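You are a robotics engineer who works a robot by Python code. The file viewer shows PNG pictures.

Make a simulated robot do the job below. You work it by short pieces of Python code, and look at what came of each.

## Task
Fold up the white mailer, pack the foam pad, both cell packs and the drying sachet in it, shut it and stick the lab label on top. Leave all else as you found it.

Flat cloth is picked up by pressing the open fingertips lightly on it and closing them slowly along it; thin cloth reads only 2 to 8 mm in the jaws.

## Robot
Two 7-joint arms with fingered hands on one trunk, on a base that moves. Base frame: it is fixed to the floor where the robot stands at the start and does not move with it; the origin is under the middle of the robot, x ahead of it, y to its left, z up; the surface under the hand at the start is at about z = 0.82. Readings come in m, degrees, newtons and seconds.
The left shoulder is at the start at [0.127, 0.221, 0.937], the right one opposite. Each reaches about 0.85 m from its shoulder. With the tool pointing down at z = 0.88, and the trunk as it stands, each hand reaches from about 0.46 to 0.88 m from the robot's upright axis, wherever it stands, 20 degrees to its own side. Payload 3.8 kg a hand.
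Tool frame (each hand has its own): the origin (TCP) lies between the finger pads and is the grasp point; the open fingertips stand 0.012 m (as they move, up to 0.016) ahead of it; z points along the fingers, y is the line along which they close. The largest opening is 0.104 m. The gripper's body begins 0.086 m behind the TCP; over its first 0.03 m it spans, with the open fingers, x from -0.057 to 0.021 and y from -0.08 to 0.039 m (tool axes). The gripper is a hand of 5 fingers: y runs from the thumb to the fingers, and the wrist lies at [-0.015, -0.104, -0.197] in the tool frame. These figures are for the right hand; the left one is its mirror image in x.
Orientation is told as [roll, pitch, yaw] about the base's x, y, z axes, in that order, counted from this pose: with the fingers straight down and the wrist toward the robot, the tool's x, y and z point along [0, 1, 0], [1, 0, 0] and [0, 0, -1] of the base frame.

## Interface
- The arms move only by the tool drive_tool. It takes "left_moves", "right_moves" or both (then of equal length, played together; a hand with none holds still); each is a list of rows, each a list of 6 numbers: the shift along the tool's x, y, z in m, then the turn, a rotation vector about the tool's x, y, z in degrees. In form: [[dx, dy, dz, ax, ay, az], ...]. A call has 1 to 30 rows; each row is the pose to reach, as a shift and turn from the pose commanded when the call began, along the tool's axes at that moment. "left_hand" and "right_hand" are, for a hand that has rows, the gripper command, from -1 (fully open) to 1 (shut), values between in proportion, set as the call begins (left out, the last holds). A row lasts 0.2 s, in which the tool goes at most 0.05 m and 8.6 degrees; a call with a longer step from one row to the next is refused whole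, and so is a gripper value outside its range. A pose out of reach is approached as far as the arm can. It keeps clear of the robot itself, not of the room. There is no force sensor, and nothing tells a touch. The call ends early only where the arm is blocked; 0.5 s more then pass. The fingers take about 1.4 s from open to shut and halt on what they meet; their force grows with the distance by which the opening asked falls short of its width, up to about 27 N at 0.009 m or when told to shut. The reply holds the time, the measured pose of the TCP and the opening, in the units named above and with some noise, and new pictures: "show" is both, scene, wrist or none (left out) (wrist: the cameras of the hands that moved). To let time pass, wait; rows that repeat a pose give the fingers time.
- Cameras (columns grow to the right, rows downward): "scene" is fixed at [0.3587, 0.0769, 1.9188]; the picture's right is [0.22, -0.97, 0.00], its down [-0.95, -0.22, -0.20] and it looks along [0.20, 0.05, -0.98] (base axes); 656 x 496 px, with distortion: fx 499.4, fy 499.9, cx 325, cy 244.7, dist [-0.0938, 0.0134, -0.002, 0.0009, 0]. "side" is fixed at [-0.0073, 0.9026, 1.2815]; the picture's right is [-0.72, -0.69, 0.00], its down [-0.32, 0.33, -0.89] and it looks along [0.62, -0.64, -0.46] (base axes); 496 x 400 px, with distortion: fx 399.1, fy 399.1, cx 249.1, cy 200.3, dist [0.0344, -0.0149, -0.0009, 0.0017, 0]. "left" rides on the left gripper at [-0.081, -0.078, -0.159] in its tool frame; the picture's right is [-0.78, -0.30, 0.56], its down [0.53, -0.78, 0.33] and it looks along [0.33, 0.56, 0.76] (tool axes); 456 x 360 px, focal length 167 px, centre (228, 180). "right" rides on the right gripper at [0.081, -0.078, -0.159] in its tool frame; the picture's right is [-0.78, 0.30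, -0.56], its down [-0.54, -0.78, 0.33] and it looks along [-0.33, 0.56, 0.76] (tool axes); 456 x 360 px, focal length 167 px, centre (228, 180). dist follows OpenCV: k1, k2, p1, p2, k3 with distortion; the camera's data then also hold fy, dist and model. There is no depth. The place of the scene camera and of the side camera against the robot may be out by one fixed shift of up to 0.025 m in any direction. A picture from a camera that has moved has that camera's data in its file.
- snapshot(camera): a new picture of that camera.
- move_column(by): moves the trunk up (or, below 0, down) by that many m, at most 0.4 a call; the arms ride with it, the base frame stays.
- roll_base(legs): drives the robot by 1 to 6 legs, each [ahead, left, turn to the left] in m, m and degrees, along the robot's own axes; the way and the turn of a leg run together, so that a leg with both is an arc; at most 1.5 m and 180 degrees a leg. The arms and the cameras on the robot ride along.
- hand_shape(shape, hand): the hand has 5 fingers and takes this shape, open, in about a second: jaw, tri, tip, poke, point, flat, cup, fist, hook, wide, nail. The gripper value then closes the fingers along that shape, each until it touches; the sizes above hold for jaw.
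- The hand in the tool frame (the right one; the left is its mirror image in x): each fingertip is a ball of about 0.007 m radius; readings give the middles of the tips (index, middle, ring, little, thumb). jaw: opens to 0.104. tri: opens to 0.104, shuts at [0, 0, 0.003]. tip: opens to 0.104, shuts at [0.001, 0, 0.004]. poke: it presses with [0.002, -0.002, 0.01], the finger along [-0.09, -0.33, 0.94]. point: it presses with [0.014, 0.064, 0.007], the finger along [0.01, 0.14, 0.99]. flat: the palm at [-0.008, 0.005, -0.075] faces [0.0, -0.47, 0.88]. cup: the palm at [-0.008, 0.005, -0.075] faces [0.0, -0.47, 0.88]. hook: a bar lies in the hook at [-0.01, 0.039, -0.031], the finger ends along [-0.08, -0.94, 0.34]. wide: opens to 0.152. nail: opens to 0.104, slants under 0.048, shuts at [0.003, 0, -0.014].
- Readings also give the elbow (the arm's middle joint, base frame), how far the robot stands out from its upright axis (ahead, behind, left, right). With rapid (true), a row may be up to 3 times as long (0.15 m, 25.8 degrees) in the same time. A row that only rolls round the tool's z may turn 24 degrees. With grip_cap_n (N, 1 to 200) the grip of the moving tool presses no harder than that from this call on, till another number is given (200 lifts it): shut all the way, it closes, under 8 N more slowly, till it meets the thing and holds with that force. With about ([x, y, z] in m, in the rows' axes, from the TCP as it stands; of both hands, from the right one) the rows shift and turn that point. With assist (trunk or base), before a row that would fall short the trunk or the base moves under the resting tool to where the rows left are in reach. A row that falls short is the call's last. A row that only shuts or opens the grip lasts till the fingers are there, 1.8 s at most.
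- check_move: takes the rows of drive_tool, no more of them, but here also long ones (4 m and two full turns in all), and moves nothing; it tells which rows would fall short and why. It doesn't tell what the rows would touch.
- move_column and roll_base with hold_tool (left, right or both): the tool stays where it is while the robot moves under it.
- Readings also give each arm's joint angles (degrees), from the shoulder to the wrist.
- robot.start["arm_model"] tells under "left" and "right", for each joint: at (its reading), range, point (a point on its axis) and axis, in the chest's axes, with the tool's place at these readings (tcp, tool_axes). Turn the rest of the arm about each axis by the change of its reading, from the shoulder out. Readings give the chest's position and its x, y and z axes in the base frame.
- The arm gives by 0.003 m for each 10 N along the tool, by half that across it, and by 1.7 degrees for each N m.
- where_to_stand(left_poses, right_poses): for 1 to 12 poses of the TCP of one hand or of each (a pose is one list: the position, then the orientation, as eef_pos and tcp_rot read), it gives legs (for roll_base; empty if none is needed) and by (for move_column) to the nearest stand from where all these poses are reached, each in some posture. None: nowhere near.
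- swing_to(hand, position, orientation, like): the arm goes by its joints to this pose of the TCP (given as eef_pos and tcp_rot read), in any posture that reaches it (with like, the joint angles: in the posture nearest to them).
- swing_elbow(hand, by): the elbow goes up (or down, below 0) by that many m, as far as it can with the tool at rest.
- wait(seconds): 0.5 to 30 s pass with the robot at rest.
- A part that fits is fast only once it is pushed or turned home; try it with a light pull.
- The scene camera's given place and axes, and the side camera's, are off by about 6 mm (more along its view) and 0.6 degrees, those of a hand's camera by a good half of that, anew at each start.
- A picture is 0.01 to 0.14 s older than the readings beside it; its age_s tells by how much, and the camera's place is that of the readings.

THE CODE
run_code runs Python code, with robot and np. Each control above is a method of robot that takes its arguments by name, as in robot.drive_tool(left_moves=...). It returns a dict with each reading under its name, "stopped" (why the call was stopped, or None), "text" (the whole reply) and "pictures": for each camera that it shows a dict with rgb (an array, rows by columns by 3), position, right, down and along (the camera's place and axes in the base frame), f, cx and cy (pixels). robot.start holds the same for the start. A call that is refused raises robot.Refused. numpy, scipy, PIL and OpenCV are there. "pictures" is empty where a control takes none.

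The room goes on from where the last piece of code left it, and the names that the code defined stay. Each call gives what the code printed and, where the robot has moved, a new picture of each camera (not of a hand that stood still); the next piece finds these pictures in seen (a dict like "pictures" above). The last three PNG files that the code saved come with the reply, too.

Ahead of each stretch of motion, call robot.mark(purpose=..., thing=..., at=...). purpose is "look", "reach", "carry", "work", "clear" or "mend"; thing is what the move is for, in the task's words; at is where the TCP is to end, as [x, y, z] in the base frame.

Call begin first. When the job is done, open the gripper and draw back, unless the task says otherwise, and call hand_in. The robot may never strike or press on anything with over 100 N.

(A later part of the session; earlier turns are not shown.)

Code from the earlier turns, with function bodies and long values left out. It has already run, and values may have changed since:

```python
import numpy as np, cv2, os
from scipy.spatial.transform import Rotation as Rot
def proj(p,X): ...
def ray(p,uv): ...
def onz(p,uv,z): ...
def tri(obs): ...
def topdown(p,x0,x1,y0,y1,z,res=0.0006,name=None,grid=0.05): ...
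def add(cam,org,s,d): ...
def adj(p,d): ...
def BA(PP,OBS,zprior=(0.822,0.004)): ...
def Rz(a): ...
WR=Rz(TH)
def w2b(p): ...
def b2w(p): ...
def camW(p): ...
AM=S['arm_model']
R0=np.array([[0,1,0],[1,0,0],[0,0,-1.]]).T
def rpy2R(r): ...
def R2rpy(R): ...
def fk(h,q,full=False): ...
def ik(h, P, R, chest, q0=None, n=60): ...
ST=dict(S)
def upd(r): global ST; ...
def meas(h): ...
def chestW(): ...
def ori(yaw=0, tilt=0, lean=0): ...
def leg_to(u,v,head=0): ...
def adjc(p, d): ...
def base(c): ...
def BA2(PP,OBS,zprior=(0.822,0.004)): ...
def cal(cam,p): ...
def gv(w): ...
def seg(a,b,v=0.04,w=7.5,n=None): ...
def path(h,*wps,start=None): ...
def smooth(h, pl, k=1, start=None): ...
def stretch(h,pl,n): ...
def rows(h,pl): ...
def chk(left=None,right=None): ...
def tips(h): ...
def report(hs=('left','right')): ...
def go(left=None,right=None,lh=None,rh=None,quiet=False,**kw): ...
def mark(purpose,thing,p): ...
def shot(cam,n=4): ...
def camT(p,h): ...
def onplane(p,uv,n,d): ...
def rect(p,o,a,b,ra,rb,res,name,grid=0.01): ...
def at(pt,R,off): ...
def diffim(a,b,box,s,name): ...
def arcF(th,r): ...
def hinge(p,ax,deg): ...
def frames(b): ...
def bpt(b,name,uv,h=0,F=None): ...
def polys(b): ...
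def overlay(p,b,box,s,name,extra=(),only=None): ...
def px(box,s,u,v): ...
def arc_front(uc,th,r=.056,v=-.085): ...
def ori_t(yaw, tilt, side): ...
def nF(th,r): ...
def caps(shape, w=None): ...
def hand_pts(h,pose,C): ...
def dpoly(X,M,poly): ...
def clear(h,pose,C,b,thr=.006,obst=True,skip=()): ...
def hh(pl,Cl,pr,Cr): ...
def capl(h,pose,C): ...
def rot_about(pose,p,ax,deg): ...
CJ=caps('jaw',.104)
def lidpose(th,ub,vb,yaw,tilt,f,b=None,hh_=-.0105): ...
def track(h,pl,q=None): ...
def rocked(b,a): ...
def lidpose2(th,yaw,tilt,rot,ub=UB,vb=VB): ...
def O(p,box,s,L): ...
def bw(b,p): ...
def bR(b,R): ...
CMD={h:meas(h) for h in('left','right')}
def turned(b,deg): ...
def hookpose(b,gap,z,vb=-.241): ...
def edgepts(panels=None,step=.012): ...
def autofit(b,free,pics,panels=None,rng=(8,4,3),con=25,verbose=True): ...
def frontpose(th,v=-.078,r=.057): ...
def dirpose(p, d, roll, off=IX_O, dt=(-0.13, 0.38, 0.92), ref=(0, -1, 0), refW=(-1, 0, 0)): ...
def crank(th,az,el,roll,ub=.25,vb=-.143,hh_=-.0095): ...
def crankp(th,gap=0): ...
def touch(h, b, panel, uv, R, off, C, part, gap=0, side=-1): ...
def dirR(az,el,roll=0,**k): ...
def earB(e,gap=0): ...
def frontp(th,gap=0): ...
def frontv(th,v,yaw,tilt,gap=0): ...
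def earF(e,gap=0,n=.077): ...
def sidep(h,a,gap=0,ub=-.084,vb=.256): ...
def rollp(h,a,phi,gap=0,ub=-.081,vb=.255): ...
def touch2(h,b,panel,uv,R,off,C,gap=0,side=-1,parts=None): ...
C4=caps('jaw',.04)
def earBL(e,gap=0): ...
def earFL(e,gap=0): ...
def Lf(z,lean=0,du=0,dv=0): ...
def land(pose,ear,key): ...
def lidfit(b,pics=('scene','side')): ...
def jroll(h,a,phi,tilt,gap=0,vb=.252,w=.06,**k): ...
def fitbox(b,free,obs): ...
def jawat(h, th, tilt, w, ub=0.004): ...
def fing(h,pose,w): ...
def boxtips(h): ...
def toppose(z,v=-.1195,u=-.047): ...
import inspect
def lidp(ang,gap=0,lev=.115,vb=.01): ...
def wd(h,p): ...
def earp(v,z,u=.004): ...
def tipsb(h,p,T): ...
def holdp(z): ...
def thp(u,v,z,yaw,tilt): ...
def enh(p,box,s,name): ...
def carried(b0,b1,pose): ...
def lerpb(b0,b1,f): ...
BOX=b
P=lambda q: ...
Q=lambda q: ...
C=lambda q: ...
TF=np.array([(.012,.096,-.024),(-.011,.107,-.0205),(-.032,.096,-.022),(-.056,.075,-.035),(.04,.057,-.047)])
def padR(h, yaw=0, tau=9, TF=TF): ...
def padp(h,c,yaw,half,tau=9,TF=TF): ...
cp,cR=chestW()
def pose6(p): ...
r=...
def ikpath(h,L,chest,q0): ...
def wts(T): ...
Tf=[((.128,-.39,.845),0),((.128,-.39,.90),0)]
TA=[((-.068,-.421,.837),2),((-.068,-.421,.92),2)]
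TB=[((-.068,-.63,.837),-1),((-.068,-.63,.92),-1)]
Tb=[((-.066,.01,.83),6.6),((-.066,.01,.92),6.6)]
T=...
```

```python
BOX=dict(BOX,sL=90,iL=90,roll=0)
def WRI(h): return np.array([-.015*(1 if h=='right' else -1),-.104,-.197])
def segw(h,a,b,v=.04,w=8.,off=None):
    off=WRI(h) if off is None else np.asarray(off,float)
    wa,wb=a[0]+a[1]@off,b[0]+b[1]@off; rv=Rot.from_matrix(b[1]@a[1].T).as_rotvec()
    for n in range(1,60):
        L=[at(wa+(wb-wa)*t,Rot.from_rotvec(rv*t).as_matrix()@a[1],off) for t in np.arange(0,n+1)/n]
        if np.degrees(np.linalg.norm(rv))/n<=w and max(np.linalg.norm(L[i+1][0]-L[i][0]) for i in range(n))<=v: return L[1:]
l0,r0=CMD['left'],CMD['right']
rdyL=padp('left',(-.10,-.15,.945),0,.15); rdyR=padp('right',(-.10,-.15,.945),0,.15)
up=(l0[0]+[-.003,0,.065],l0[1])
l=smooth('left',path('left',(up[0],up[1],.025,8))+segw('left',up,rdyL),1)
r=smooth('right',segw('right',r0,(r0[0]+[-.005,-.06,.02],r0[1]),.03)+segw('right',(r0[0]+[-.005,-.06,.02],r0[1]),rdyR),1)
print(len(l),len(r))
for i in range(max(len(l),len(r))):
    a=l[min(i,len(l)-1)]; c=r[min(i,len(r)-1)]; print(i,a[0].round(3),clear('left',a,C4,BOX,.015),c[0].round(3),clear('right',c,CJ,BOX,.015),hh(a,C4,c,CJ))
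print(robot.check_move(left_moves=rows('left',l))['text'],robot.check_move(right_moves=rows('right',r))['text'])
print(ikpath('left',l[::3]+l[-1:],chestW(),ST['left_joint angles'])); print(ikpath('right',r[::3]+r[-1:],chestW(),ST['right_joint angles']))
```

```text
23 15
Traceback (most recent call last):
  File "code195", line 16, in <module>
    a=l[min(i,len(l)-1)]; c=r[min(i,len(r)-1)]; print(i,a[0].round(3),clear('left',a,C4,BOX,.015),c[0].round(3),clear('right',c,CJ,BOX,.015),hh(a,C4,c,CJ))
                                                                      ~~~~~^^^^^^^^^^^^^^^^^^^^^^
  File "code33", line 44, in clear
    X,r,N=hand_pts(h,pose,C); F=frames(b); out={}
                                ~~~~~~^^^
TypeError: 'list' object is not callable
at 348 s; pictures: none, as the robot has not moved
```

```python
def T(R=np.eye(3),t=(0,0,0)):
    M=np.eye(4); M[:3,:3]=R; M[:3,3]=t; return M
import dis,types
def gl(co):
    s={i.argval for i in dis.get_instructions(co) if i.opname=='LOAD_GLOBAL'}
    for k in co.co_consts:
        if isinstance(k,types.CodeType): s|=gl(k)
    return s
used={}
for n,f in list(globals().items()):
    if isinstance(f,types.FunctionType) and (f.__code__.co_filename.startswith('code') or f.__code__.co_filename=='<string>'):
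        for g in gl(f.__code__):
            if g in globals() and not isinstance(globals()[g],(types.FunctionType,types.ModuleType,type)): used.setdefault(g,[]).append(n)
print({k:v[:3] for k,v in used.items()})
for i in range(max(len(l),len(r))):
    a=l[min(i,len(l)-1)]; c=r[min(i,len(r)-1)]; print(i,a[0].round(3),clear('left',a,C4,BOX,.015),c[0].round(3),clear('right',c,CJ,BOX,.015),hh(a,C4,c,CJ))
print(robot.check_move(left_moves=rows('left',l))['text'],robot.check_move(right_moves=rows('right',r))['text'])
print(ikpath('left',l[::3]+l[-1:],chestW(),ST['left_joint angles'])); print(ikpath('right',r[::3]+r[-1:],chestW(),ST['right_joint angles']))
```

```text
{'robot': ['avg', 'chk', 'go'], 'OBS': ['add'], 'WR': ['w2b', 'b2w', 'camW'], 'WO': ['w2b', 'b2w'], 'R0': ['rpy2R', 'R2rpy', 'ori'], 'AM': ['fk', 'ik'], 'ST': ['upd', 'meas', 'chestW'], 'TH': ['leg_to'], 'PT': ['BA2'], 'SH': ['cal'], 'DC': ['cal'], 'CMD': ['path', 'smooth', 'stretch'], 'BU': ['frames', 'f', 'frontpose'], 'BV': ['frames', 'f'], 'POLY': ['polys', 'clear', 'edgepts'], 'ZB': ['arc_front'], 'OBST': ['clear'], 'TH_N': ['lidpose', 'lidpose2', 'frontpose'], 'BOX': ['lidpose', 'lidpose2', 'frontpose'], 'ZT': ['rocked'], 'UE': ['rocked'], 'PIV': ['turned'], 'IX_N': ['hookpose', 'holdp'], 'CT': ['crankp', 'earB'], 'IX_O': ['earB'], 'CN': ['frontp', 'earF', 'frontv'], 'IX4L': ['earBL'], 'FING': ['earBL', 'jroll'], 'C4': ['earBL', 'earFL', 'fn'], 'TH4': ['earFL', 'fn'], 'CF': ['land'], 'S': ['lidfit'], 'bC': ['C'], 'IX74': ['toppose', 'lidp'], 'R': ['lidp'], 'SHO': ['wd'], 'FROW': ['earp'], 'Re': ['earp'], 'Rl': ['holdp'], 'THL': ['thp'], 'bA': ['P'], 'bB': ['Q']}
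0 [-0.075  0.132  0.881] {'thumb/oL': 14, 'ring/iL': 14, 'middle/iL': 14, 'index/iL': 14} [-0.191  0.076  0.936] {} (29, 'palm', 'middle')
1 [-0.076  0.132  0.903] {'middle/iL': 15, 'index/iL': 15} [-0.192  0.056  0.943] {} (38, 'index', 'middle')
2 [-0.078  0.129  0.921] {} [-0.194  0.035  0.949] {} (45, 'index', 'index')
3 [-0.084  0.119  0.931] {} [-0.194  0.014  0.953] {} (54, 'index', 'index')
4 [-0.09   0.105  0.937] {} [-0.192 -0.008  0.956] {} (65, 'index', 'index')
5 [-0.096  0.091  0.943] {} [-0.19  -0.029  0.96 ] {} (79, 'index', 'index')
6 [-0.101  0.078  0.95 ] {} [-0.187 -0.051  0.965] {} (93, 'index', 'index')
7 [-0.105  0.064  0.956] {} [-0.183 -0.072  0.971] {} (105, 'index', 'index')
8 [-0.109  0.052  0.963] {} [-0.178 -0.093  0.977] {} (119, 'index', 'index')
9 [-0.112  0.039  0.969] {} [-0.171 -0.115  0.984] {} (133, 'index', 'index')
10 [-0.114  0.027  0.975] {} [-0.164 -0.138  0.991] {} (148, 'index', 'index')
11 [-0.116  0.016  0.981] {} [-0.156 -0.16   0.999] {} (160, 'index', 'thumb')
12 [-0.117  0.005  0.987] {} [-0.147 -0.184  1.007] {} (165, 'thumb', 'thumb')
13 [-0.118 -0.005  0.992] {} [-0.137 -0.208  1.015] {} (174, 'thumb', 'thumb')
14 [-0.119 -0.014  0.997] {} [-0.127 -0.234  1.023] {} (186, 'thumb', 'thumb')
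15 [-0.119 -0.023  1.002] {} [-0.127 -0.234  1.023] {} (173, 'thumb', 'thumb')
16 [-0.119 -0.031  1.006] {} [-0.127 -0.234  1.023] {} (161, 'thumb', 'thumb')
17 [-0.12  -0.039  1.01 ] {} [-0.127 -0.234  1.023] {} (150, 'thumb', 'thumb')
18 [-0.121 -0.045  1.014] {} [-0.127 -0.234  1.023] {} (141, 'thumb', 'thumb')
19 [-0.122 -0.051  1.017] {} [-0.127 -0.234  1.023] {} (132, 'thumb', 'thumb')
20 [-0.123 -0.057  1.019] {} [-0.127 -0.234  1.023] {} (124, 'thumb', 'thumb')
21 [-0.125 -0.062  1.021] {} [-0.127 -0.234  1.023] {} (117, 'thumb', 'thumb')
22 [-0.127 -0.066  1.023] {} [-0.127 -0.234  1.023] {} (111, 'thumb', 'thumb')
left hand would fall short: row 12, 13, 14, 15, 16, 17, 18, 19, 20, 21, 22, 23 (row 12: joint 3, 7 at its end (1 is at the shoulder); short by 0.01 m and 6.0 degrees; the last pose is in reach with the trunk moved by -0.05 m; with assist the robot looks for a place from which the rows are in reach)
left fingertips at the last pose, as now bent (base frame): [[0.364, 0.283, 1.003], [0.35, 0.279, 0.995], [0.333, 0.279, 0.989], [0.316, 0.286, 0.988], [0.345, 0.25, 1.043]] every row is in reach
right fingertips at the last pose, as now bent (base frame): [[0.461, 0.112, 0.979], [0.448, 0.104, 0.972], [0.438, 0.092, 0.966], [0.431, 0.068, 0.97], [0.386, 0.131, 1.069]]
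[([68, 54, -82, 95, -76, 53, 125], 0.0, 47, [-0.33, 0.43, 1.15]), ([71, 56, -79, 100, -77, 56, 139], 0.0, 33, [-0.33, 0.44, 1.16]), ([73, 55, -81, 106, -81, 51, 169], 0.0, 3, [-0.33, 0.44, 1.17]), ([79, 54, -86, 110, -86, 46, 172], 0.153, 0, [-0.32, 0.43, 1.18]), ([64, 48, -67, 111, -101, 56, 172], 0.317, 0, [-0.32, 0.41, 1.13]), ([17, -23, 1, 117, -164, 110, 172], 0.192, 0, [-0.42, 0.1, 0.98]), ([13, -23, 0, 121, -164, 109, 172], 0.313, 0, [-0.44, 0.1, 0.97]), ([7, -23, -3, 125, -164, 106, 172], 0.435, 0, [-0.47, 0.1, 0.96]), ([4, -23, -5, 127, -164, 105, 172], 0.475, 0, [-0.48, 0.1, 0.96])]
[([48, 14, -69, 118, 23, -101, 68], 0.0, 14, [-0.3, -0.27, 1.03]), ([59, 31, -74, 128, 39, -94, 82], 0.0, 16, [-0.29, -0.36, 1.09]), ([55, 50, -66, 135, 50, -83, 95], 0.0, 9, [-0.34, -0.44, 1.11]), ([47, 67, -53, 136, 65, -71, 102], 0.0, 8, [-0.41, -0.49, 1.15]), ([38, 83, -42, 131, 84, -58, 104], 0.0, 13, [-0.46, -0.52, 1.2]), ([34, 91, -38, 125, 100, -51, 103], 0.0, 19, [-0.49, -0.52, 1.23])]
at 350 s; pictures: scene, side
```

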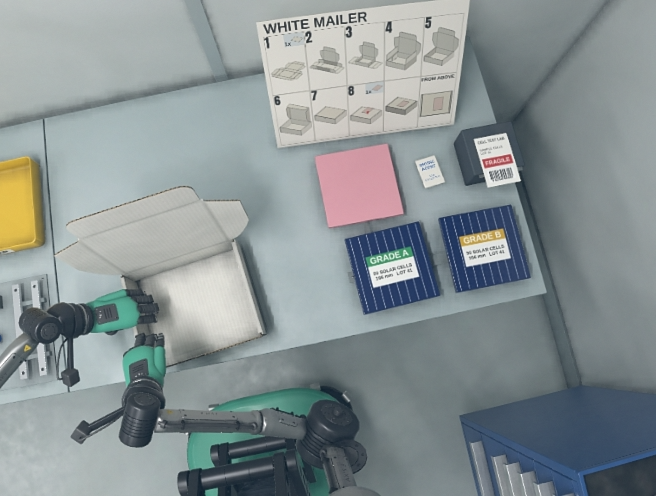

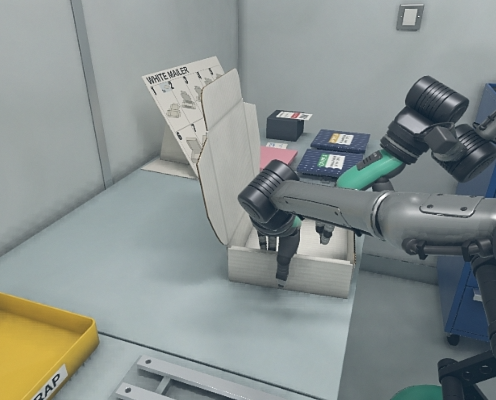

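```python
Rm=ori(5,-20,-8); wa=up[0]+up[1]@WRI('left'); wb=rdyL[0]+rdyL[1]@WRI('left')
mid=at((wa+wb)/2+[-.04,0,0],Rm,WRI('left'))
l=smooth('left',path('left',(up[0],up[1],.025,8))+segw('left',up,mid,.045,8.4)+segw('left',mid,rdyL,.045,8.4),1)
print(len(l),len(r))
for i in range(0,max(len(l),len(r)),2):
    a=l[min(i,len(l)-1)]; c=r[min(i,len(r)-1)]; print(i,a[0].round(3),clear('left',a,C4,BOX,.015),hh(a,C4,c,CJ))
print(robot.check_move(left_moves=rows('left',l))['text'])
for o in ikpath('left',l[::3]+l[-1:],chestW(),ST['left_joint angles']): print(o)
```

```text
23 15
0 [-0.075  0.132  0.881] {'thumb/oL': 14, 'ring/iL': 14, 'middle/iL': 14, 'index/iL': 14} (29, 'palm', 'middle')
2 [-0.077  0.131  0.92 ] {} (47, 'index', 'index')
4 [-0.082  0.123  0.928] {} (82, 'index', 'index')
6 [-0.089  0.116  0.93 ] {} (127, 'cam', 'cam')
8 [-0.1    0.112  0.933] {} (163, 'cam', 'cam')
10 [-0.114  0.11   0.935] {} (189, 'cam', 'thumb')
12 [-0.132  0.109  0.937] {} (202, 'cam', 'thumb')
14 [-0.146  0.086  0.945] {} (230, 'cam', 'thumb')
16 [-0.15   0.043  0.96 ] {} (226, 'cam', 'thumb')
18 [-0.147  0.001  0.979] {} (192, 'thumb', 'thumb')
20 [-0.139 -0.035  1.001] {} (147, 'thumb', 'thumb')
22 [-0.127 -0.066  1.023] {} (111, 'thumb', 'thumb')
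left hand would fall short: row 11, 12, 13, 14, 15, 16, 17, 18, 19, 20, 21, 22, 23 (row 11: joint 5, 7 at its end (1 is at the shoulder); short by 0.004 m and 3.0 degrees; the last pose is in reach with the trunk moved by -0.05 m; with assist the robot looks for a place from which the rows are in reach)
left fingertips at the last pose, as now bent (base frame): [[0.364, 0.283, 1.003], [0.35, 0.279, 0.995], [0.333, 0.279, 0.989], [0.316, 0.286, 0.988], [0.345, 0.25, 1.043]]
([68, 54, -82, 95, -76, 53, 125], 0.0, 47, [-0.33, 0.43, 1.15])
([71, 56, -79, 101, -81, 56, 141], 0.0, 31, [-0.34, 0.44, 1.16])
([59, 55, -65, 109, -102, 61, 172], 0.027, 0, [-0.35, 0.44, 1.13])
([19, 5, -8, 116, -156, 106, 172], 0.008, 0, [-0.41, 0.23, 0.96])
([13, -6, -6, 123, -164, 112, 172], 0.128, 0, [-0.43, 0.18, 0.95])
([7, -21, -7, 131, -164, 112, 172], 0.261, 0, [-0.47, 0.11, 0.96])
([2, -23, -9, 131, -164, 108, 172], 0.343, 0, [-0.49, 0.09, 0.96])
([3, -23, -6, 128, -164, 106, 172], 0.439, 0, [-0.49, 0.1, 0.96])
([4, -23, -5, 127, -164, 105, 172], 0.475, 0, [-0.48, 0.1, 0.96])
at 352 s; pictures: scene, side
```

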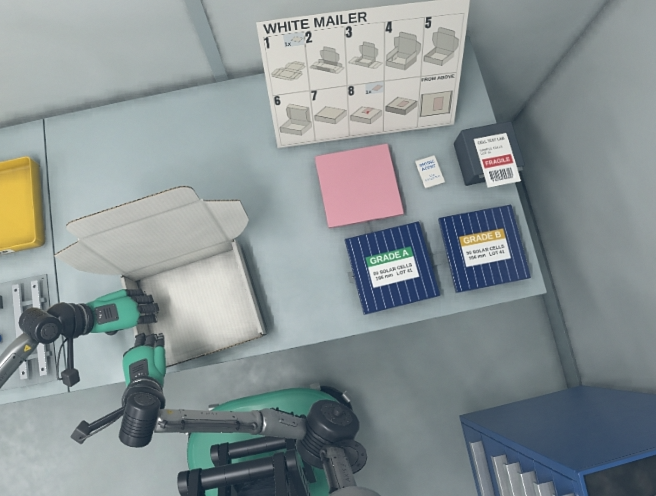

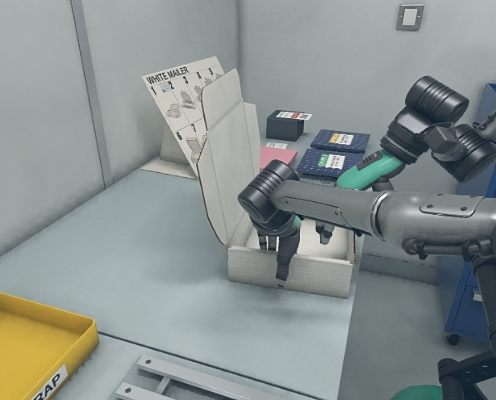

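```python
def jpath(h,a,b,qa,qb,chest=None,v=.045,w=8.3):
    chest=chest or chestW(); qa=ik(h,a[0],a[1],chest,qa,12)[0]; qb=ik(h,b[0],b[1],chest,qb,40)[0]
    wa,wb=a[0]+a[1]@WRI(h),b[0]+b[1]@WRI(h)
    def ps(t):
        p,r_=fk(h,qa+(qb-qa)*t)[:2]; return at(wa+(wb-wa)*t,chest[1]@r_,WRI(h))
    for n in range(2,70):
        L=[a]+[ps(t) for t in np.arange(1,n)/n]+[b]
        if all(np.linalg.norm(L[i+1][0]-L[i][0])<=v and np.degrees(Rot.from_matrix(L[i+1][1]@L[i][1].T).magnitude())<=w for i in range(n)): return L[1:]
l=smooth('left',path('left',(up[0],up[1],.025,8))+jpath('left',up,rdyL,ST['left_joint angles'],[80,35,-90,115,-118,60,-20]),1)
print(len(l),len(r))
for i in range(0,max(len(l),len(r)),2):
    a=l[min(i,len(l)-1)]; c=r[min(i,len(r)-1)]; print(i,a[0].round(3),clear('left',a,C4,BOX,.025),hh(a,C4,c,CJ))
print(robot.check_move(left_moves=rows('left',l[:30]))['text'])
for o in ikpath('left',l[::3]+l[-1:],chestW(),ST['left_joint angles']): print(o)
```

```text
29 15
0 [-0.075  0.132  0.881] {'thumb/eBL': 17, 'middle/eBL': 20, 'index/eBL': 21, 'little/eBL': 23, 'ring/eBL': 20, 'thumb/eFL': 20, 'index/eFL': 21, 'thumb/oL': 14, 'middle/oL': 22, 'index/oL': 22, 'little/oL': 25, 'ring/oL': 22, 'thumb/sL': 19, 'middle/sL': 20, 'index/sL': 19, 'little/sL': 17, 'ring/sL': 18, 'thumb/iL': 23, 'middle/iL': 14, 'index/iL': 14, 'little/iL': 16, 'ring/iL': 14} (29, 'palm', 'middle')
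2 [-0.077  0.132  0.919] {'thumb/oL': 25, 'thumb/sL': 25, 'middle/sL': 25, 'index/sL': 24, 'middle/iL': 25, 'index/iL': 24} (44, 'index', 'index')
4 [-0.077  0.128  0.925] {} (74, 'index', 'index')
6 [-0.077  0.122  0.928] {} (109, 'middle', 'index')
8 [-0.075  0.112  0.932] {} (147, 'ring', 'index')
10 [-0.073  0.1    0.939] {} (177, 'little', 'thumb')
12 [-0.072  0.086  0.947] {} (196, 'little', 'thumb')
14 [-0.072  0.069  0.956] {} (236, 'little', 'thumb')
16 [-0.074  0.05   0.966] {} (230, 'little', 'thumb')
18 [-0.078  0.031  0.977] {} (218, 'little', 'thumb')
20 [-0.085  0.01   0.987] {} (209, 'little', 'thumb')
22 [-0.093 -0.01   0.998] {} (184, 'thumb', 'thumb')
24 [-0.103 -0.03   1.007] {} (156, 'thumb', 'thumb')
26 [-0.115 -0.049  1.015] {} (132, 'thumb', 'thumb')
28 [-0.127 -0.066  1.023] {} (111, 'thumb', 'thumb')
left hand would fall short: row 26, 27, 28, 29 (row 26: joint 3, 7 at its end (1 is at the shoulder); short by 0.004 m and 103.0 degrees; the last pose is in reach with the trunk moved by -0.05 m; with assist the robot looks for a place from which the rows are in reach)
left fingertips at the last pose, as now bent (base frame): [[0.364, 0.283, 1.003], [0.35, 0.279, 0.995], [0.333, 0.279, 0.989], [0.316, 0.286, 0.988], [0.345, 0.25, 1.043]]
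([68, 54, -82, 95, -76, 53, 125], 0.0, 47, [-0.33, 0.43, 1.15])
([70, 55, -78, 100, -78, 59, 124], 0.0, 44, [-0.33, 0.44, 1.16])
([69, 55, -76, 104, -83, 60, 106], 0.0, 40, [-0.33, 0.43, 1.16])
([69, 54, -75, 108, -88, 62, 88], 0.0, 36, [-0.33, 0.43, 1.16])
([70, 53, -76, 112, -93, 62, 71], 0.0, 32, [-0.33, 0.43, 1.16])
([71, 52, -78, 115, -97, 63, 53], 0.0, 29, [-0.32, 0.42, 1.16])
([73, 51, -79, 117, -102, 63, 36], 0.0, 27, [-0.31, 0.42, 1.16])
([75, 48, -81, 120, -106, 63, 19], 0.0, 24, [-0.3, 0.41, 1.17])
([78, 46, -83, 122, -111, 63, 2], 0.0, 22, [-0.29, 0.4, 1.17])
([80, 43, -85, 123, -115, 63, -15], 0.0, 21, [-0.28, 0.39, 1.18])
([81, 42, -85, 124, -117, 63, -20], 0.0, 20, [-0.28, 0.39, 1.18])
at 354 s; pictures: scene, side
```

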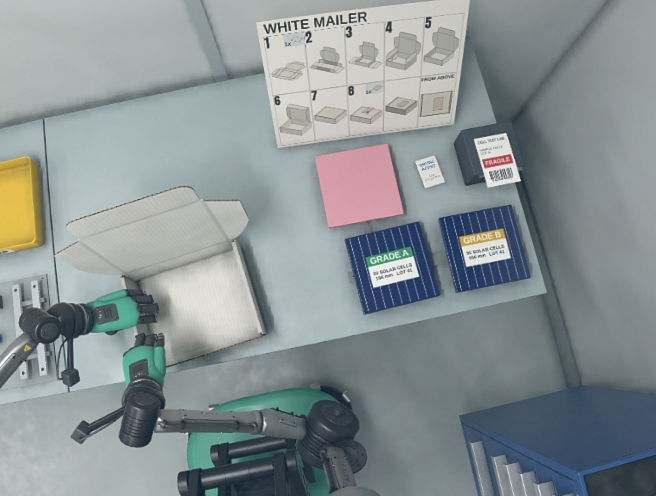

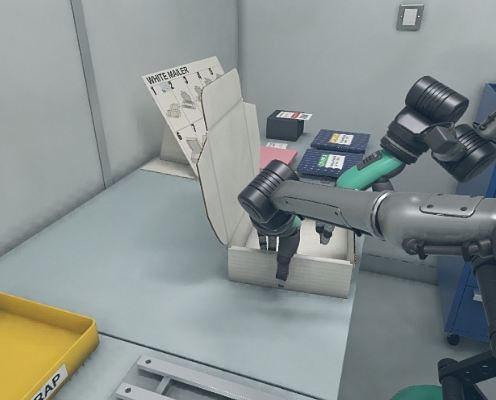

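```python
ps=shot('scene'); pd=shot('side')
from PIL import Image
Image.fromarray(ps['rgb'].astype('uint8')).resize((1312,992),Image.LANCZOS).save('/tmp/a.png')
Image.fromarray(pd['rgb'].astype('uint8')).resize((992,800),Image.LANCZOS).save('/tmp/b.png')
```

```text
at 356 s; pictures: a.png, b.png
```

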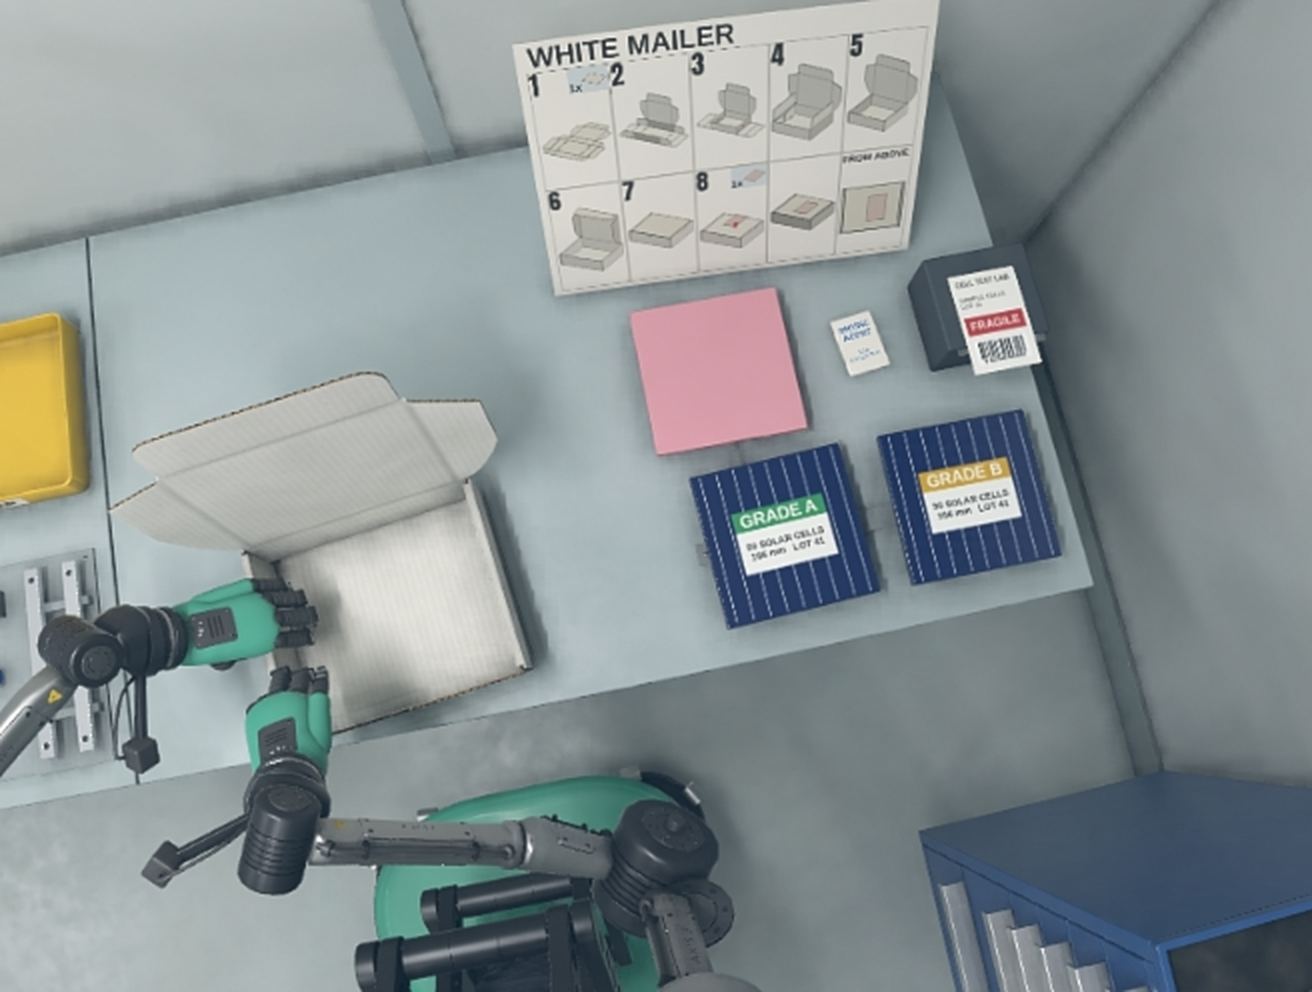

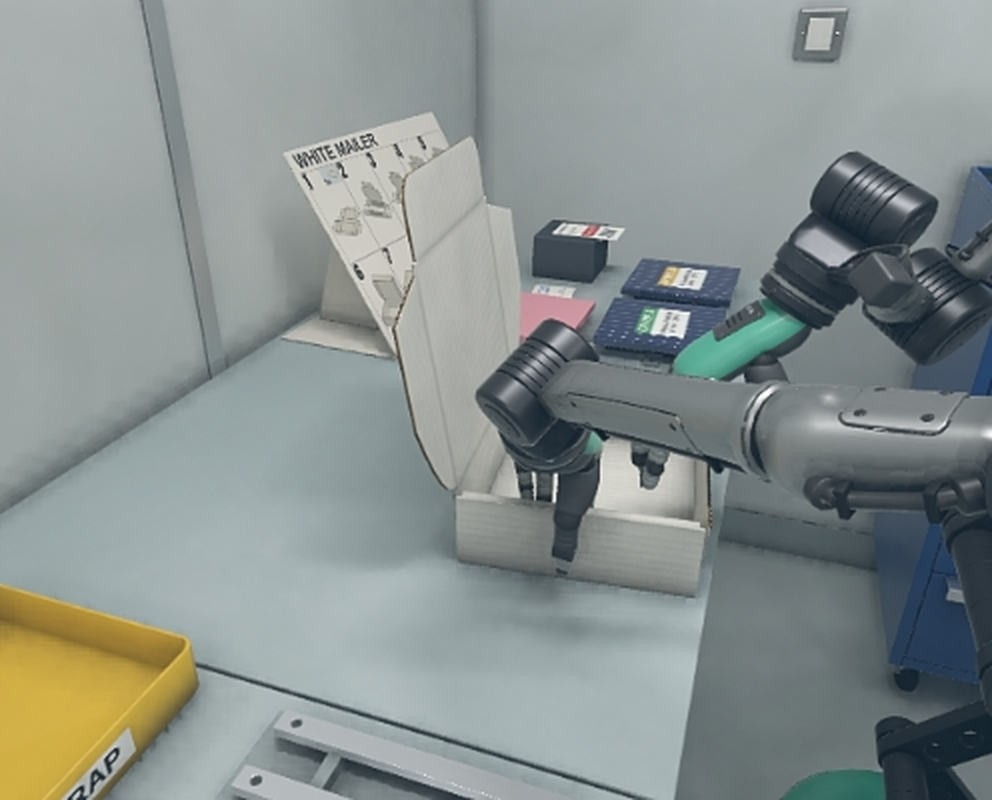

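```python
for i,(p,R) in enumerate(l):
    print(i,np.round(p,3), np.round(R[:,2],2), np.round(R[:,1],2), clear('left',(p,R),caps('jaw',0.04 if i<3 else 0.104),BOX,thr=0.01))
for i,(p,R) in enumerate(r):
    print(i,np.round(p,3), np.round(R[:,2],2), np.round(R[:,1],2), clear('right',(p,R),caps('jaw',0.104),BOX,thr=0.01))
chk(l[:15],r)
print([round(hh(l[i],caps('jaw',0.104),r[min(i,14)],caps('jaw',0.104))[0],3) if isinstance(hh(l[i],caps('jaw',0.104),r[min(i,14)],caps('jaw',0.104)),tuple) else hh(l[i],caps('jaw',0.104),r[min(i,14)],caps('jaw',0.104)) for i in range(29)])
```

```text
0 [-0.075  0.132  0.881] [ 0.  0. -1.] [ 0.11 -0.99  0.  ] {}
1 [-0.076  0.132  0.903] [ 0.  0. -1.] [ 0.11 -0.99  0.  ] {}
2 [-0.077  0.132  0.919] [ 0.02  0.01 -1.  ] [ 0.08 -1.   -0.  ] {}
3 [-0.077  0.13   0.925] [ 0.08  0.02 -1.  ] [-0.   -1.   -0.02] {}
4 [-0.077  0.128  0.925] [ 0.16  0.03 -0.99] [-0.11 -0.99 -0.05] {}
5 [-0.077  0.125  0.926] [ 0.24  0.03 -0.97] [-0.22 -0.97 -0.08] {}
6 [-0.077  0.122  0.928] [ 0.32  0.02 -0.95] [-0.32 -0.94 -0.12] {}
7 [-0.076  0.117  0.93 ] [ 0.39 -0.   -0.92] [-0.41 -0.89 -0.17] {}
8 [-0.075  0.112  0.932] [ 0.46 -0.03 -0.89] [-0.5  -0.84 -0.23] {}
9 [-0.074  0.107  0.935] [ 0.52 -0.07 -0.85] [-0.57 -0.77 -0.29] {}
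10 [-0.073  0.1    0.939] [ 0.57 -0.12 -0.81] [-0.63 -0.69 -0.35] {}
11 [-0.072  0.093  0.943] [ 0.62 -0.17 -0.77] [-0.68 -0.61 -0.41] {}
12 [-0.072  0.086  0.947] [ 0.65 -0.22 -0.72] [-0.71 -0.52 -0.48] {}
13 [-0.072  0.078  0.951] [ 0.68 -0.28 -0.68] [-0.73 -0.42 -0.54] {}
14 [-0.072  0.069  0.956] [ 0.69 -0.35 -0.64] [-0.73 -0.32 -0.61] {}
15 [-0.073  0.06   0.961] [ 0.69 -0.41 -0.59] [-0.71 -0.23 -0.67] {}
16 [-0.074  0.05   0.966] [ 0.68 -0.48 -0.55] [-0.68 -0.13 -0.72] {}
17 [-0.076  0.041  0.972] [ 0.66 -0.54 -0.52] [-0.63 -0.03 -0.77] {}
18 [-0.078  0.031  0.977] [ 0.63 -0.6  -0.48] [-0.57  0.06 -0.82] {}
19 [-0.081  0.02   0.982] [ 0.6  -0.66 -0.46] [-0.5   0.14 -0.86] {}
20 [-0.085  0.01   0.987] [ 0.55 -0.71 -0.43] [-0.41  0.22 -0.89] {}
21 [-0.089  0.     0.993] [ 0.5  -0.76 -0.41] [-0.32  0.28 -0.91] {}
22 [-0.093 -0.01   0.998] [ 0.44 -0.8  -0.4 ] [-0.21  0.34 -0.92] {}
23 [-0.098 -0.02   1.002] [ 0.38 -0.84 -0.4 ] [-0.1   0.39 -0.92] {}
24 [-0.103 -0.03   1.007] [ 0.32 -0.86 -0.4 ] [ 0.01  0.42 -0.91] {}
25 [-0.109 -0.039  1.011] [ 0.25 -0.88 -0.4 ] [ 0.13  0.44 -0.89] {}
26 [-0.115 -0.049  1.015] [ 0.19 -0.89 -0.42] [ 0.24  0.45 -0.86] {}
27 [-0.121 -0.058  1.019] [ 0.12 -0.89 -0.44] [ 0.35  0.45 -0.82] {}
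28 [-0.127 -0.066  1.023] [ 0.06 -0.89 -0.46] [ 0.46  0.43 -0.77] {}
0 [-0.191  0.076  0.936] [-0.15  0.04 -0.99] [ 0.97  0.19 -0.14] {}
1 [-0.192  0.056  0.943] [-0.15  0.04 -0.99] [ 0.97  0.19 -0.14] {}
2 [-0.194  0.035  0.949] [-0.16  0.06 -0.99] [ 0.97  0.17 -0.15] {}
3 [-0.194  0.014  0.953] [-0.19  0.13 -0.97] [ 0.98  0.1  -0.17] {}
4 [-0.192 -0.008  0.956] [-0.21  0.22 -0.95] [ 0.98  0.02 -0.21] {}
5 [-0.19  -0.029  0.96 ] [-0.23  0.3  -0.92] [ 0.96 -0.06 -0.26] {}
6 [-0.187 -0.051  0.965] [-0.24  0.39 -0.89] [ 0.94 -0.14 -0.31] {}
7 [-0.183 -0.072  0.971] [-0.23  0.48 -0.85] [ 0.91 -0.21 -0.37] {}
8 [-0.178 -0.093  0.977] [-0.22  0.56 -0.8 ] [ 0.86 -0.27 -0.42] {}
9 [-0.171 -0.115  0.984] [-0.19  0.63 -0.75] [ 0.81 -0.33 -0.48] {}
10 [-0.164 -0.138  0.991] [-0.16  0.7  -0.7 ] [ 0.75 -0.37 -0.54] {}
11 [-0.156 -0.16   0.999] [-0.11  0.76 -0.64] [ 0.69 -0.4  -0.6 ] {}
12 [-0.147 -0.184  1.007] [-0.06  0.81 -0.58] [ 0.62 -0.43 -0.66] {}
13 [-0.137 -0.208  1.015] [-0.    0.85 -0.52] [ 0.54 -0.44 -0.72] {}
14 [-0.127 -0.234  1.023] [ 0.06  0.89 -0.46] [ 0.46 -0.43 -0.77] {}
left every row is in reach
left fingertips at the last pose, as now bent (base frame): [[0.331, 0.403, 0.934], [0.337, 0.39, 0.943], [0.34, 0.376, 0.953], [0.335, 0.364, 0.966], [0.362, 0.431, 0.972]]
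right every row is in reach
right fingertips at the last pose, as now bent (base frame): [[0.461, 0.112, 0.979], [0.448, 0.104, 0.972], [0.438, 0.092, 0.966], [0.431, 0.068, 0.97], [0.386, 0.131, 1.069]]
[28, 34, 40, 48, 64, 80, 98, 118, 134, 151, 170, 184, 197, 214, 236, 234, 232, 230, 229, 225, 207, 189, 172, 155, 140, 125, 113, 102, 94]
at 358 s; pictures: scene, side
```

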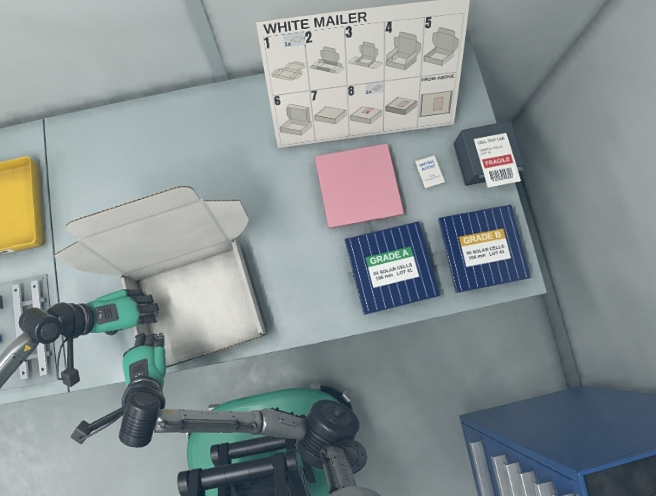

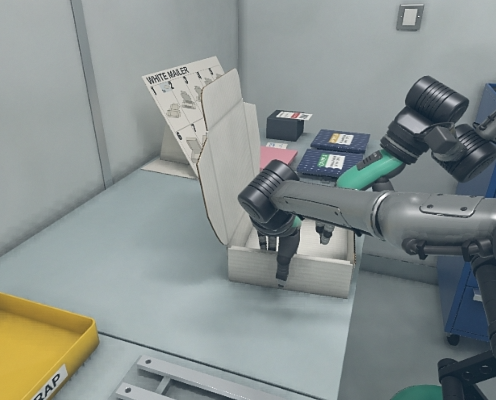

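```python
mark('clear','white mailer',l[14][0])
ok=go(l[:15],r)
print(ok)
chk(l[15:])
```

```text
t 361.8
left at [-0.0711  0.069   0.9566] off mm [0.8 0.  0.3] deg [-0.1 -0.3 -0.1] w 0.0397 q [82.9, 53.2, -91.2, 113.5, -90.9, 55.4, 59.2] elb [-0.32  0.43  1.19]
   tips tool [-0.0068, 0.0266, 0.004] [0.0001, -0.0277, 0.0034] W [[-0.0875, 0.0649, 0.9346], [-0.0487, 0.0767, 0.9714]]
right at [-0.127  -0.2324  1.0244] off mm [-0.3  1.2  1.3] deg [0.2 0.1 0. ] w 0.0962 q [7.1, 37.5, 12.8, 124.7, 67.8, -99.6, 97.5] elb [-0.47 -0.41  1.01]
   tips tool [0.0058, 0.0587, 0.0035] [0.0, -0.0587, 0.0004] W [[-0.0945, -0.2537, 0.9798], [-0.154, -0.2067, 1.0697]]
True
left every row is in reach
left fingertips at the last pose, as now bent (base frame): [[0.365, 0.283, 1.003], [0.35, 0.279, 0.995], [0.333, 0.279, 0.989], [0.316, 0.286, 0.988], [0.346, 0.25, 1.043]]
at 362 s; pictures: scene, right, left, side
```

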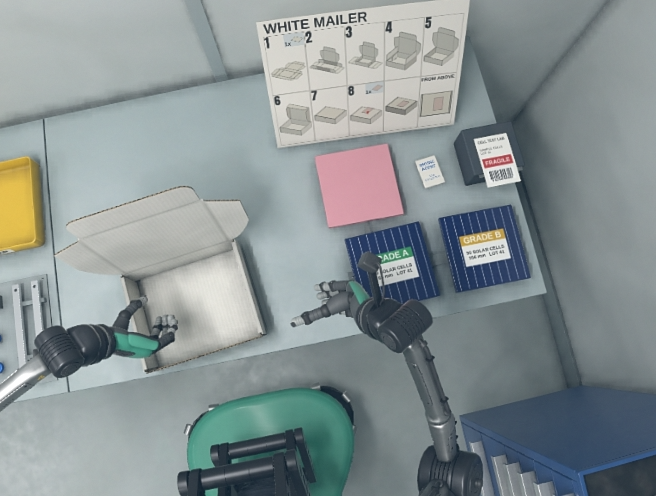

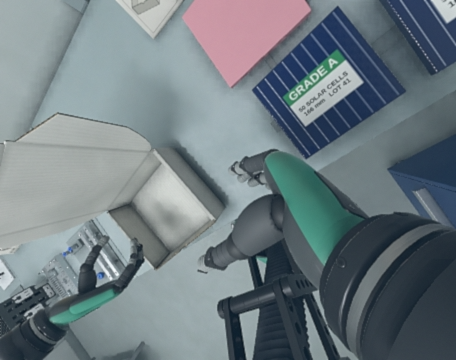

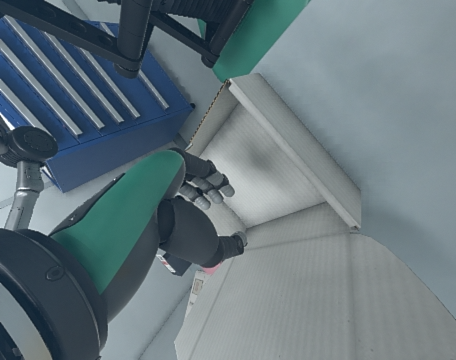

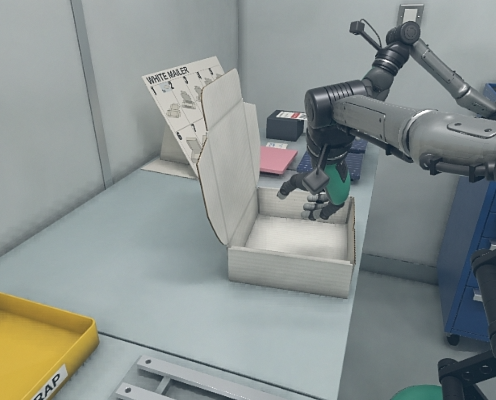

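```python
pr=shot('right'); pl_=shot('left')
enh(pr,(80,120,240,290),6,'/tmp/a.png')
enh(pl_,(190,50,380,260),5,'/tmp/b.png')
ps=shot('scene'); enh(ps,(100,220,290,390),6,'/tmp/c.png')
```

```text
at 365 s; pictures: a.png, b.png, c.png
```

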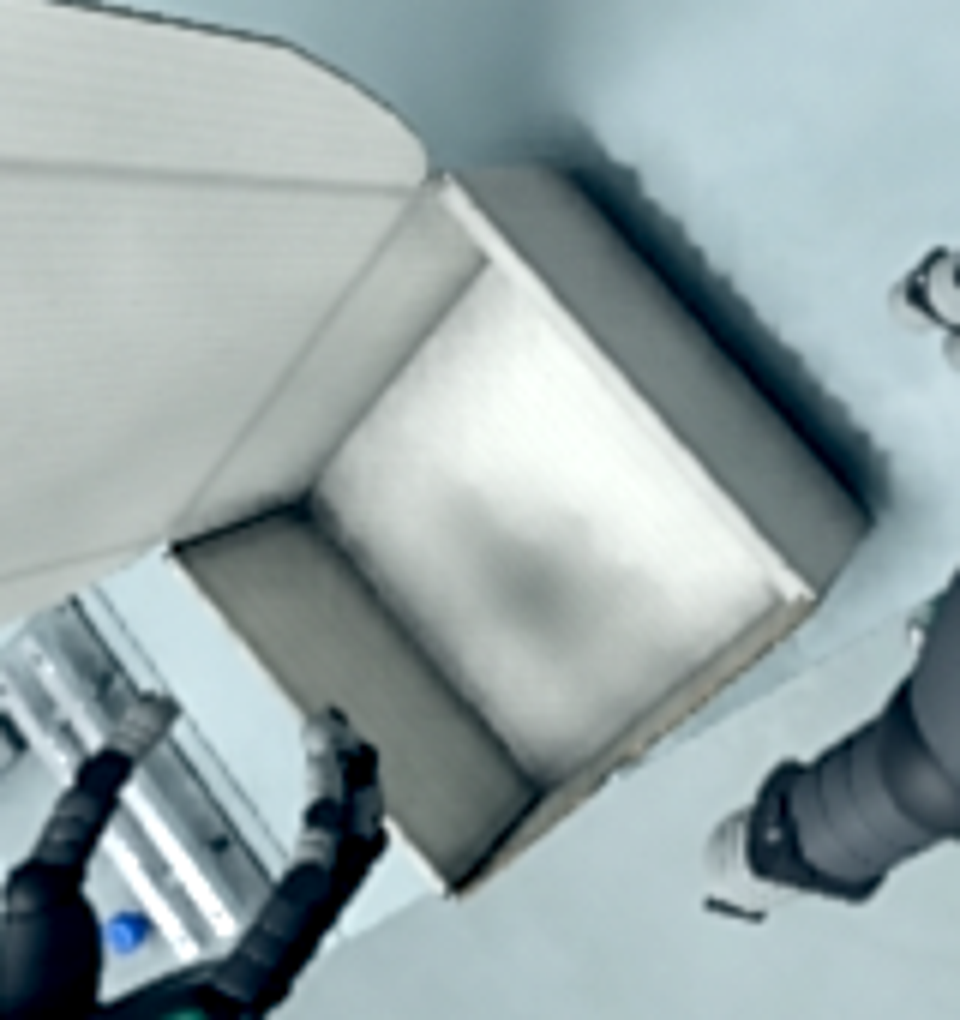

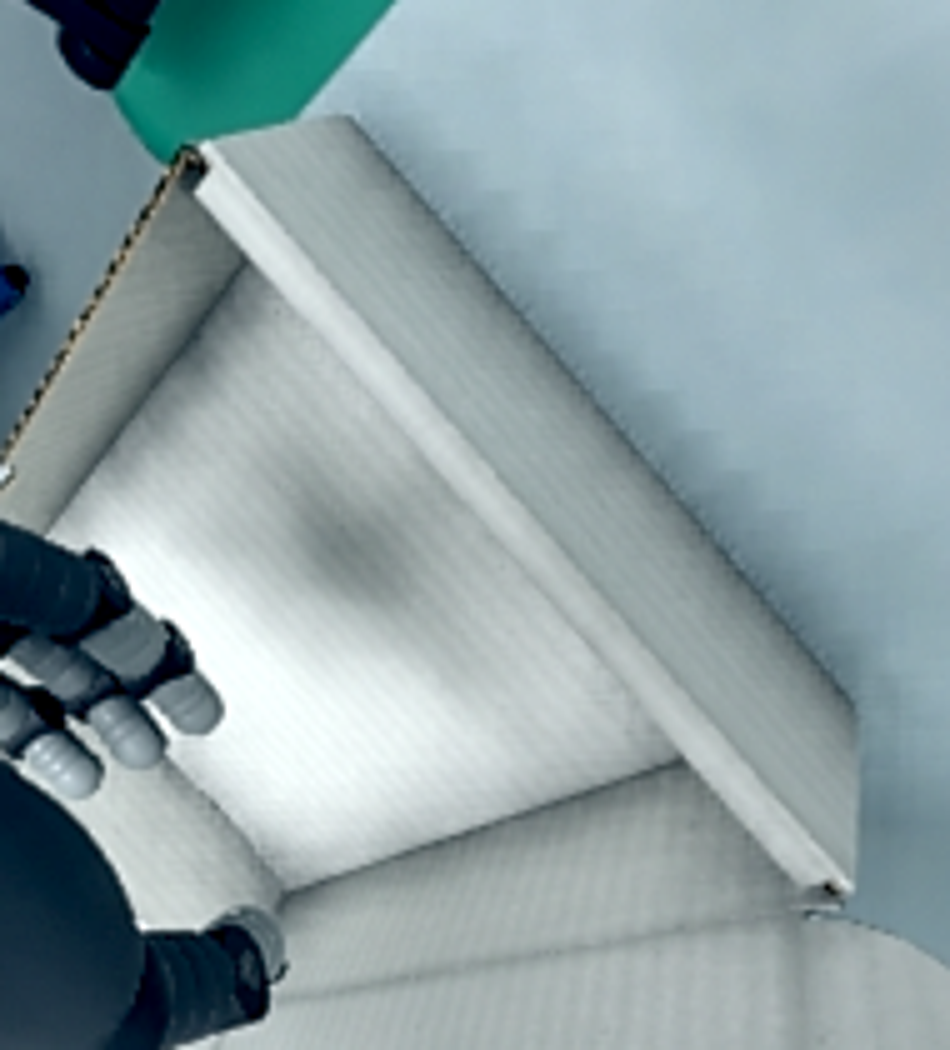

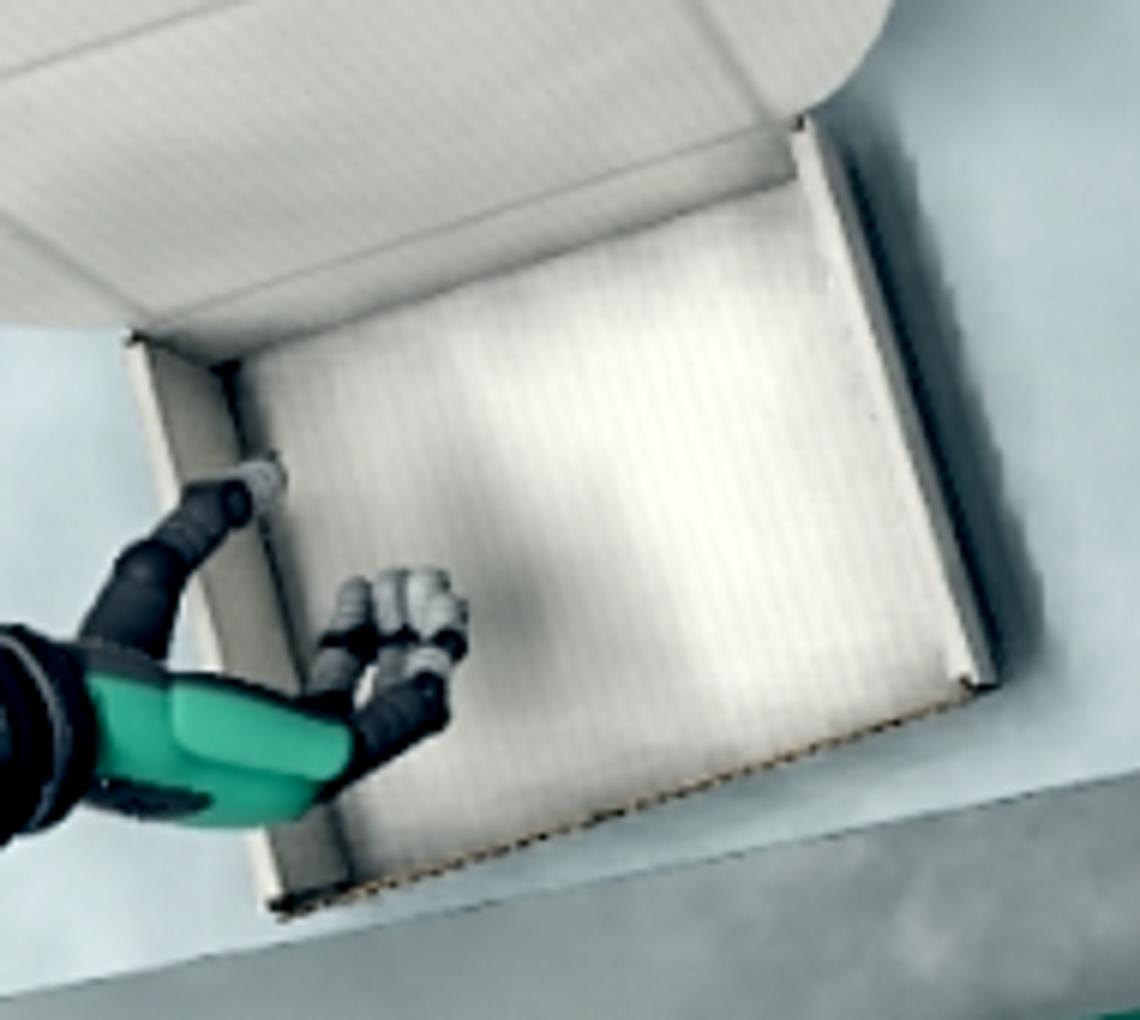

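```python
mark('reach','foam pad',l[-1][0])
ok=go(l[15:])
if ok:
    upd(robot.hand_shape(shape='flat',hand='left'))
    rr=upd(robot.hand_shape(shape='flat',hand='right'))
    print(rr['text'])
    print(tips('left')); print(tips('right'))
```

```text
t 369.0
left at [-0.1277 -0.0661  1.0236] off mm [-1.   0.3  0.5] deg [-0.1 -0.4 -0.3] w 0.0397 q [93.9, 41.8, -98.3, 124.1, -114.0, 54.3, -15.7] elb [-0.27  0.38  1.23]
   tips tool [-0.0068, 0.0266, 0.004] [0.0001, -0.0277, 0.0034] W [[-0.109, -0.0594, 1.0043], [-0.1406, -0.0811, 1.0433]]
time: 370.8
left_eef_pos: [0.3498, 0.269, 1.0233]
left_tcp_rot: [-44.3, 50.5, 67.4]
left_width: 0.0961
left_shape: flat
left_fingertips: [[-0.0118, 0.0965, -0.024], [0.0111, 0.106, -0.0201], [0.0329, 0.0953, -0.0204], [0.0555, 0.0754, -0.0363], [-0.0415, 0.057, -0.0466]]
left_joint angles: [93.9, 41.8, -98.3, 124.1, -114.1, 54.3, -15.7]
left_elbow: [0.0298, 0.6183, 1.2248]
right_eef_pos: [0.4198, 0.1186, 1.0259]
right_tcp_rot: [43.5, 50.6, -18.5]
right_width: 0.0
right_shape: flat
right_fingertips: [[0.011, 0.094, -0.0212], [-0.0099, 0.1038, -0.0168], [-0.0318, 0.0934, -0.0187], [-0.053, 0.0711, -0.0324], [0.046, 0.053, -0.0449]]
right_joint angles: [7.2, 37.5, 12.8, 124.7, 67.8, -99.7, 97.6]
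right_elbow: [0.1872, -0.1874, 1.0051]
trunk travel left (down, up): [-0.304, 0.153]
robot x, y, heading: [-0.0472, 0.1481, 24.5]
stands out: [0.489, 0.365, 0.452, 0.477]
chest position: [-0.0599, 0.1445, 1.2329]
chest axes: [[0.9074, 0.4155, -0.0628], [-0.4163, 0.9092, 0.0001], [0.0571, 0.026, 0.998]]
[[-7.35229887e-02 -5.26866425e-03  9.65006017e-01]
 [-8.89940624e-02 -9.29088204e-04  9.45726910e-01]
 [-1.13232515e-01 -1.73475949e-03  9.44435285e-01]
 [-1.43515746e-01  7.48004877e-03  9.56988899e-01]
 [-6.73450264e-02 -7.02182158e-03  1.01896766e+00]]
[[-0.07528899 -0.29000016  0.96783001]
 [-0.08896795 -0.29377824  0.94909976]
 [-0.11326656 -0.29450306  0.94844244]
 [-0.14320056 -0.30038048  0.96271942]
 [-0.06478814 -0.28742812  1.02571616]]
at 371 s; pictures: scene, right, left, side
```

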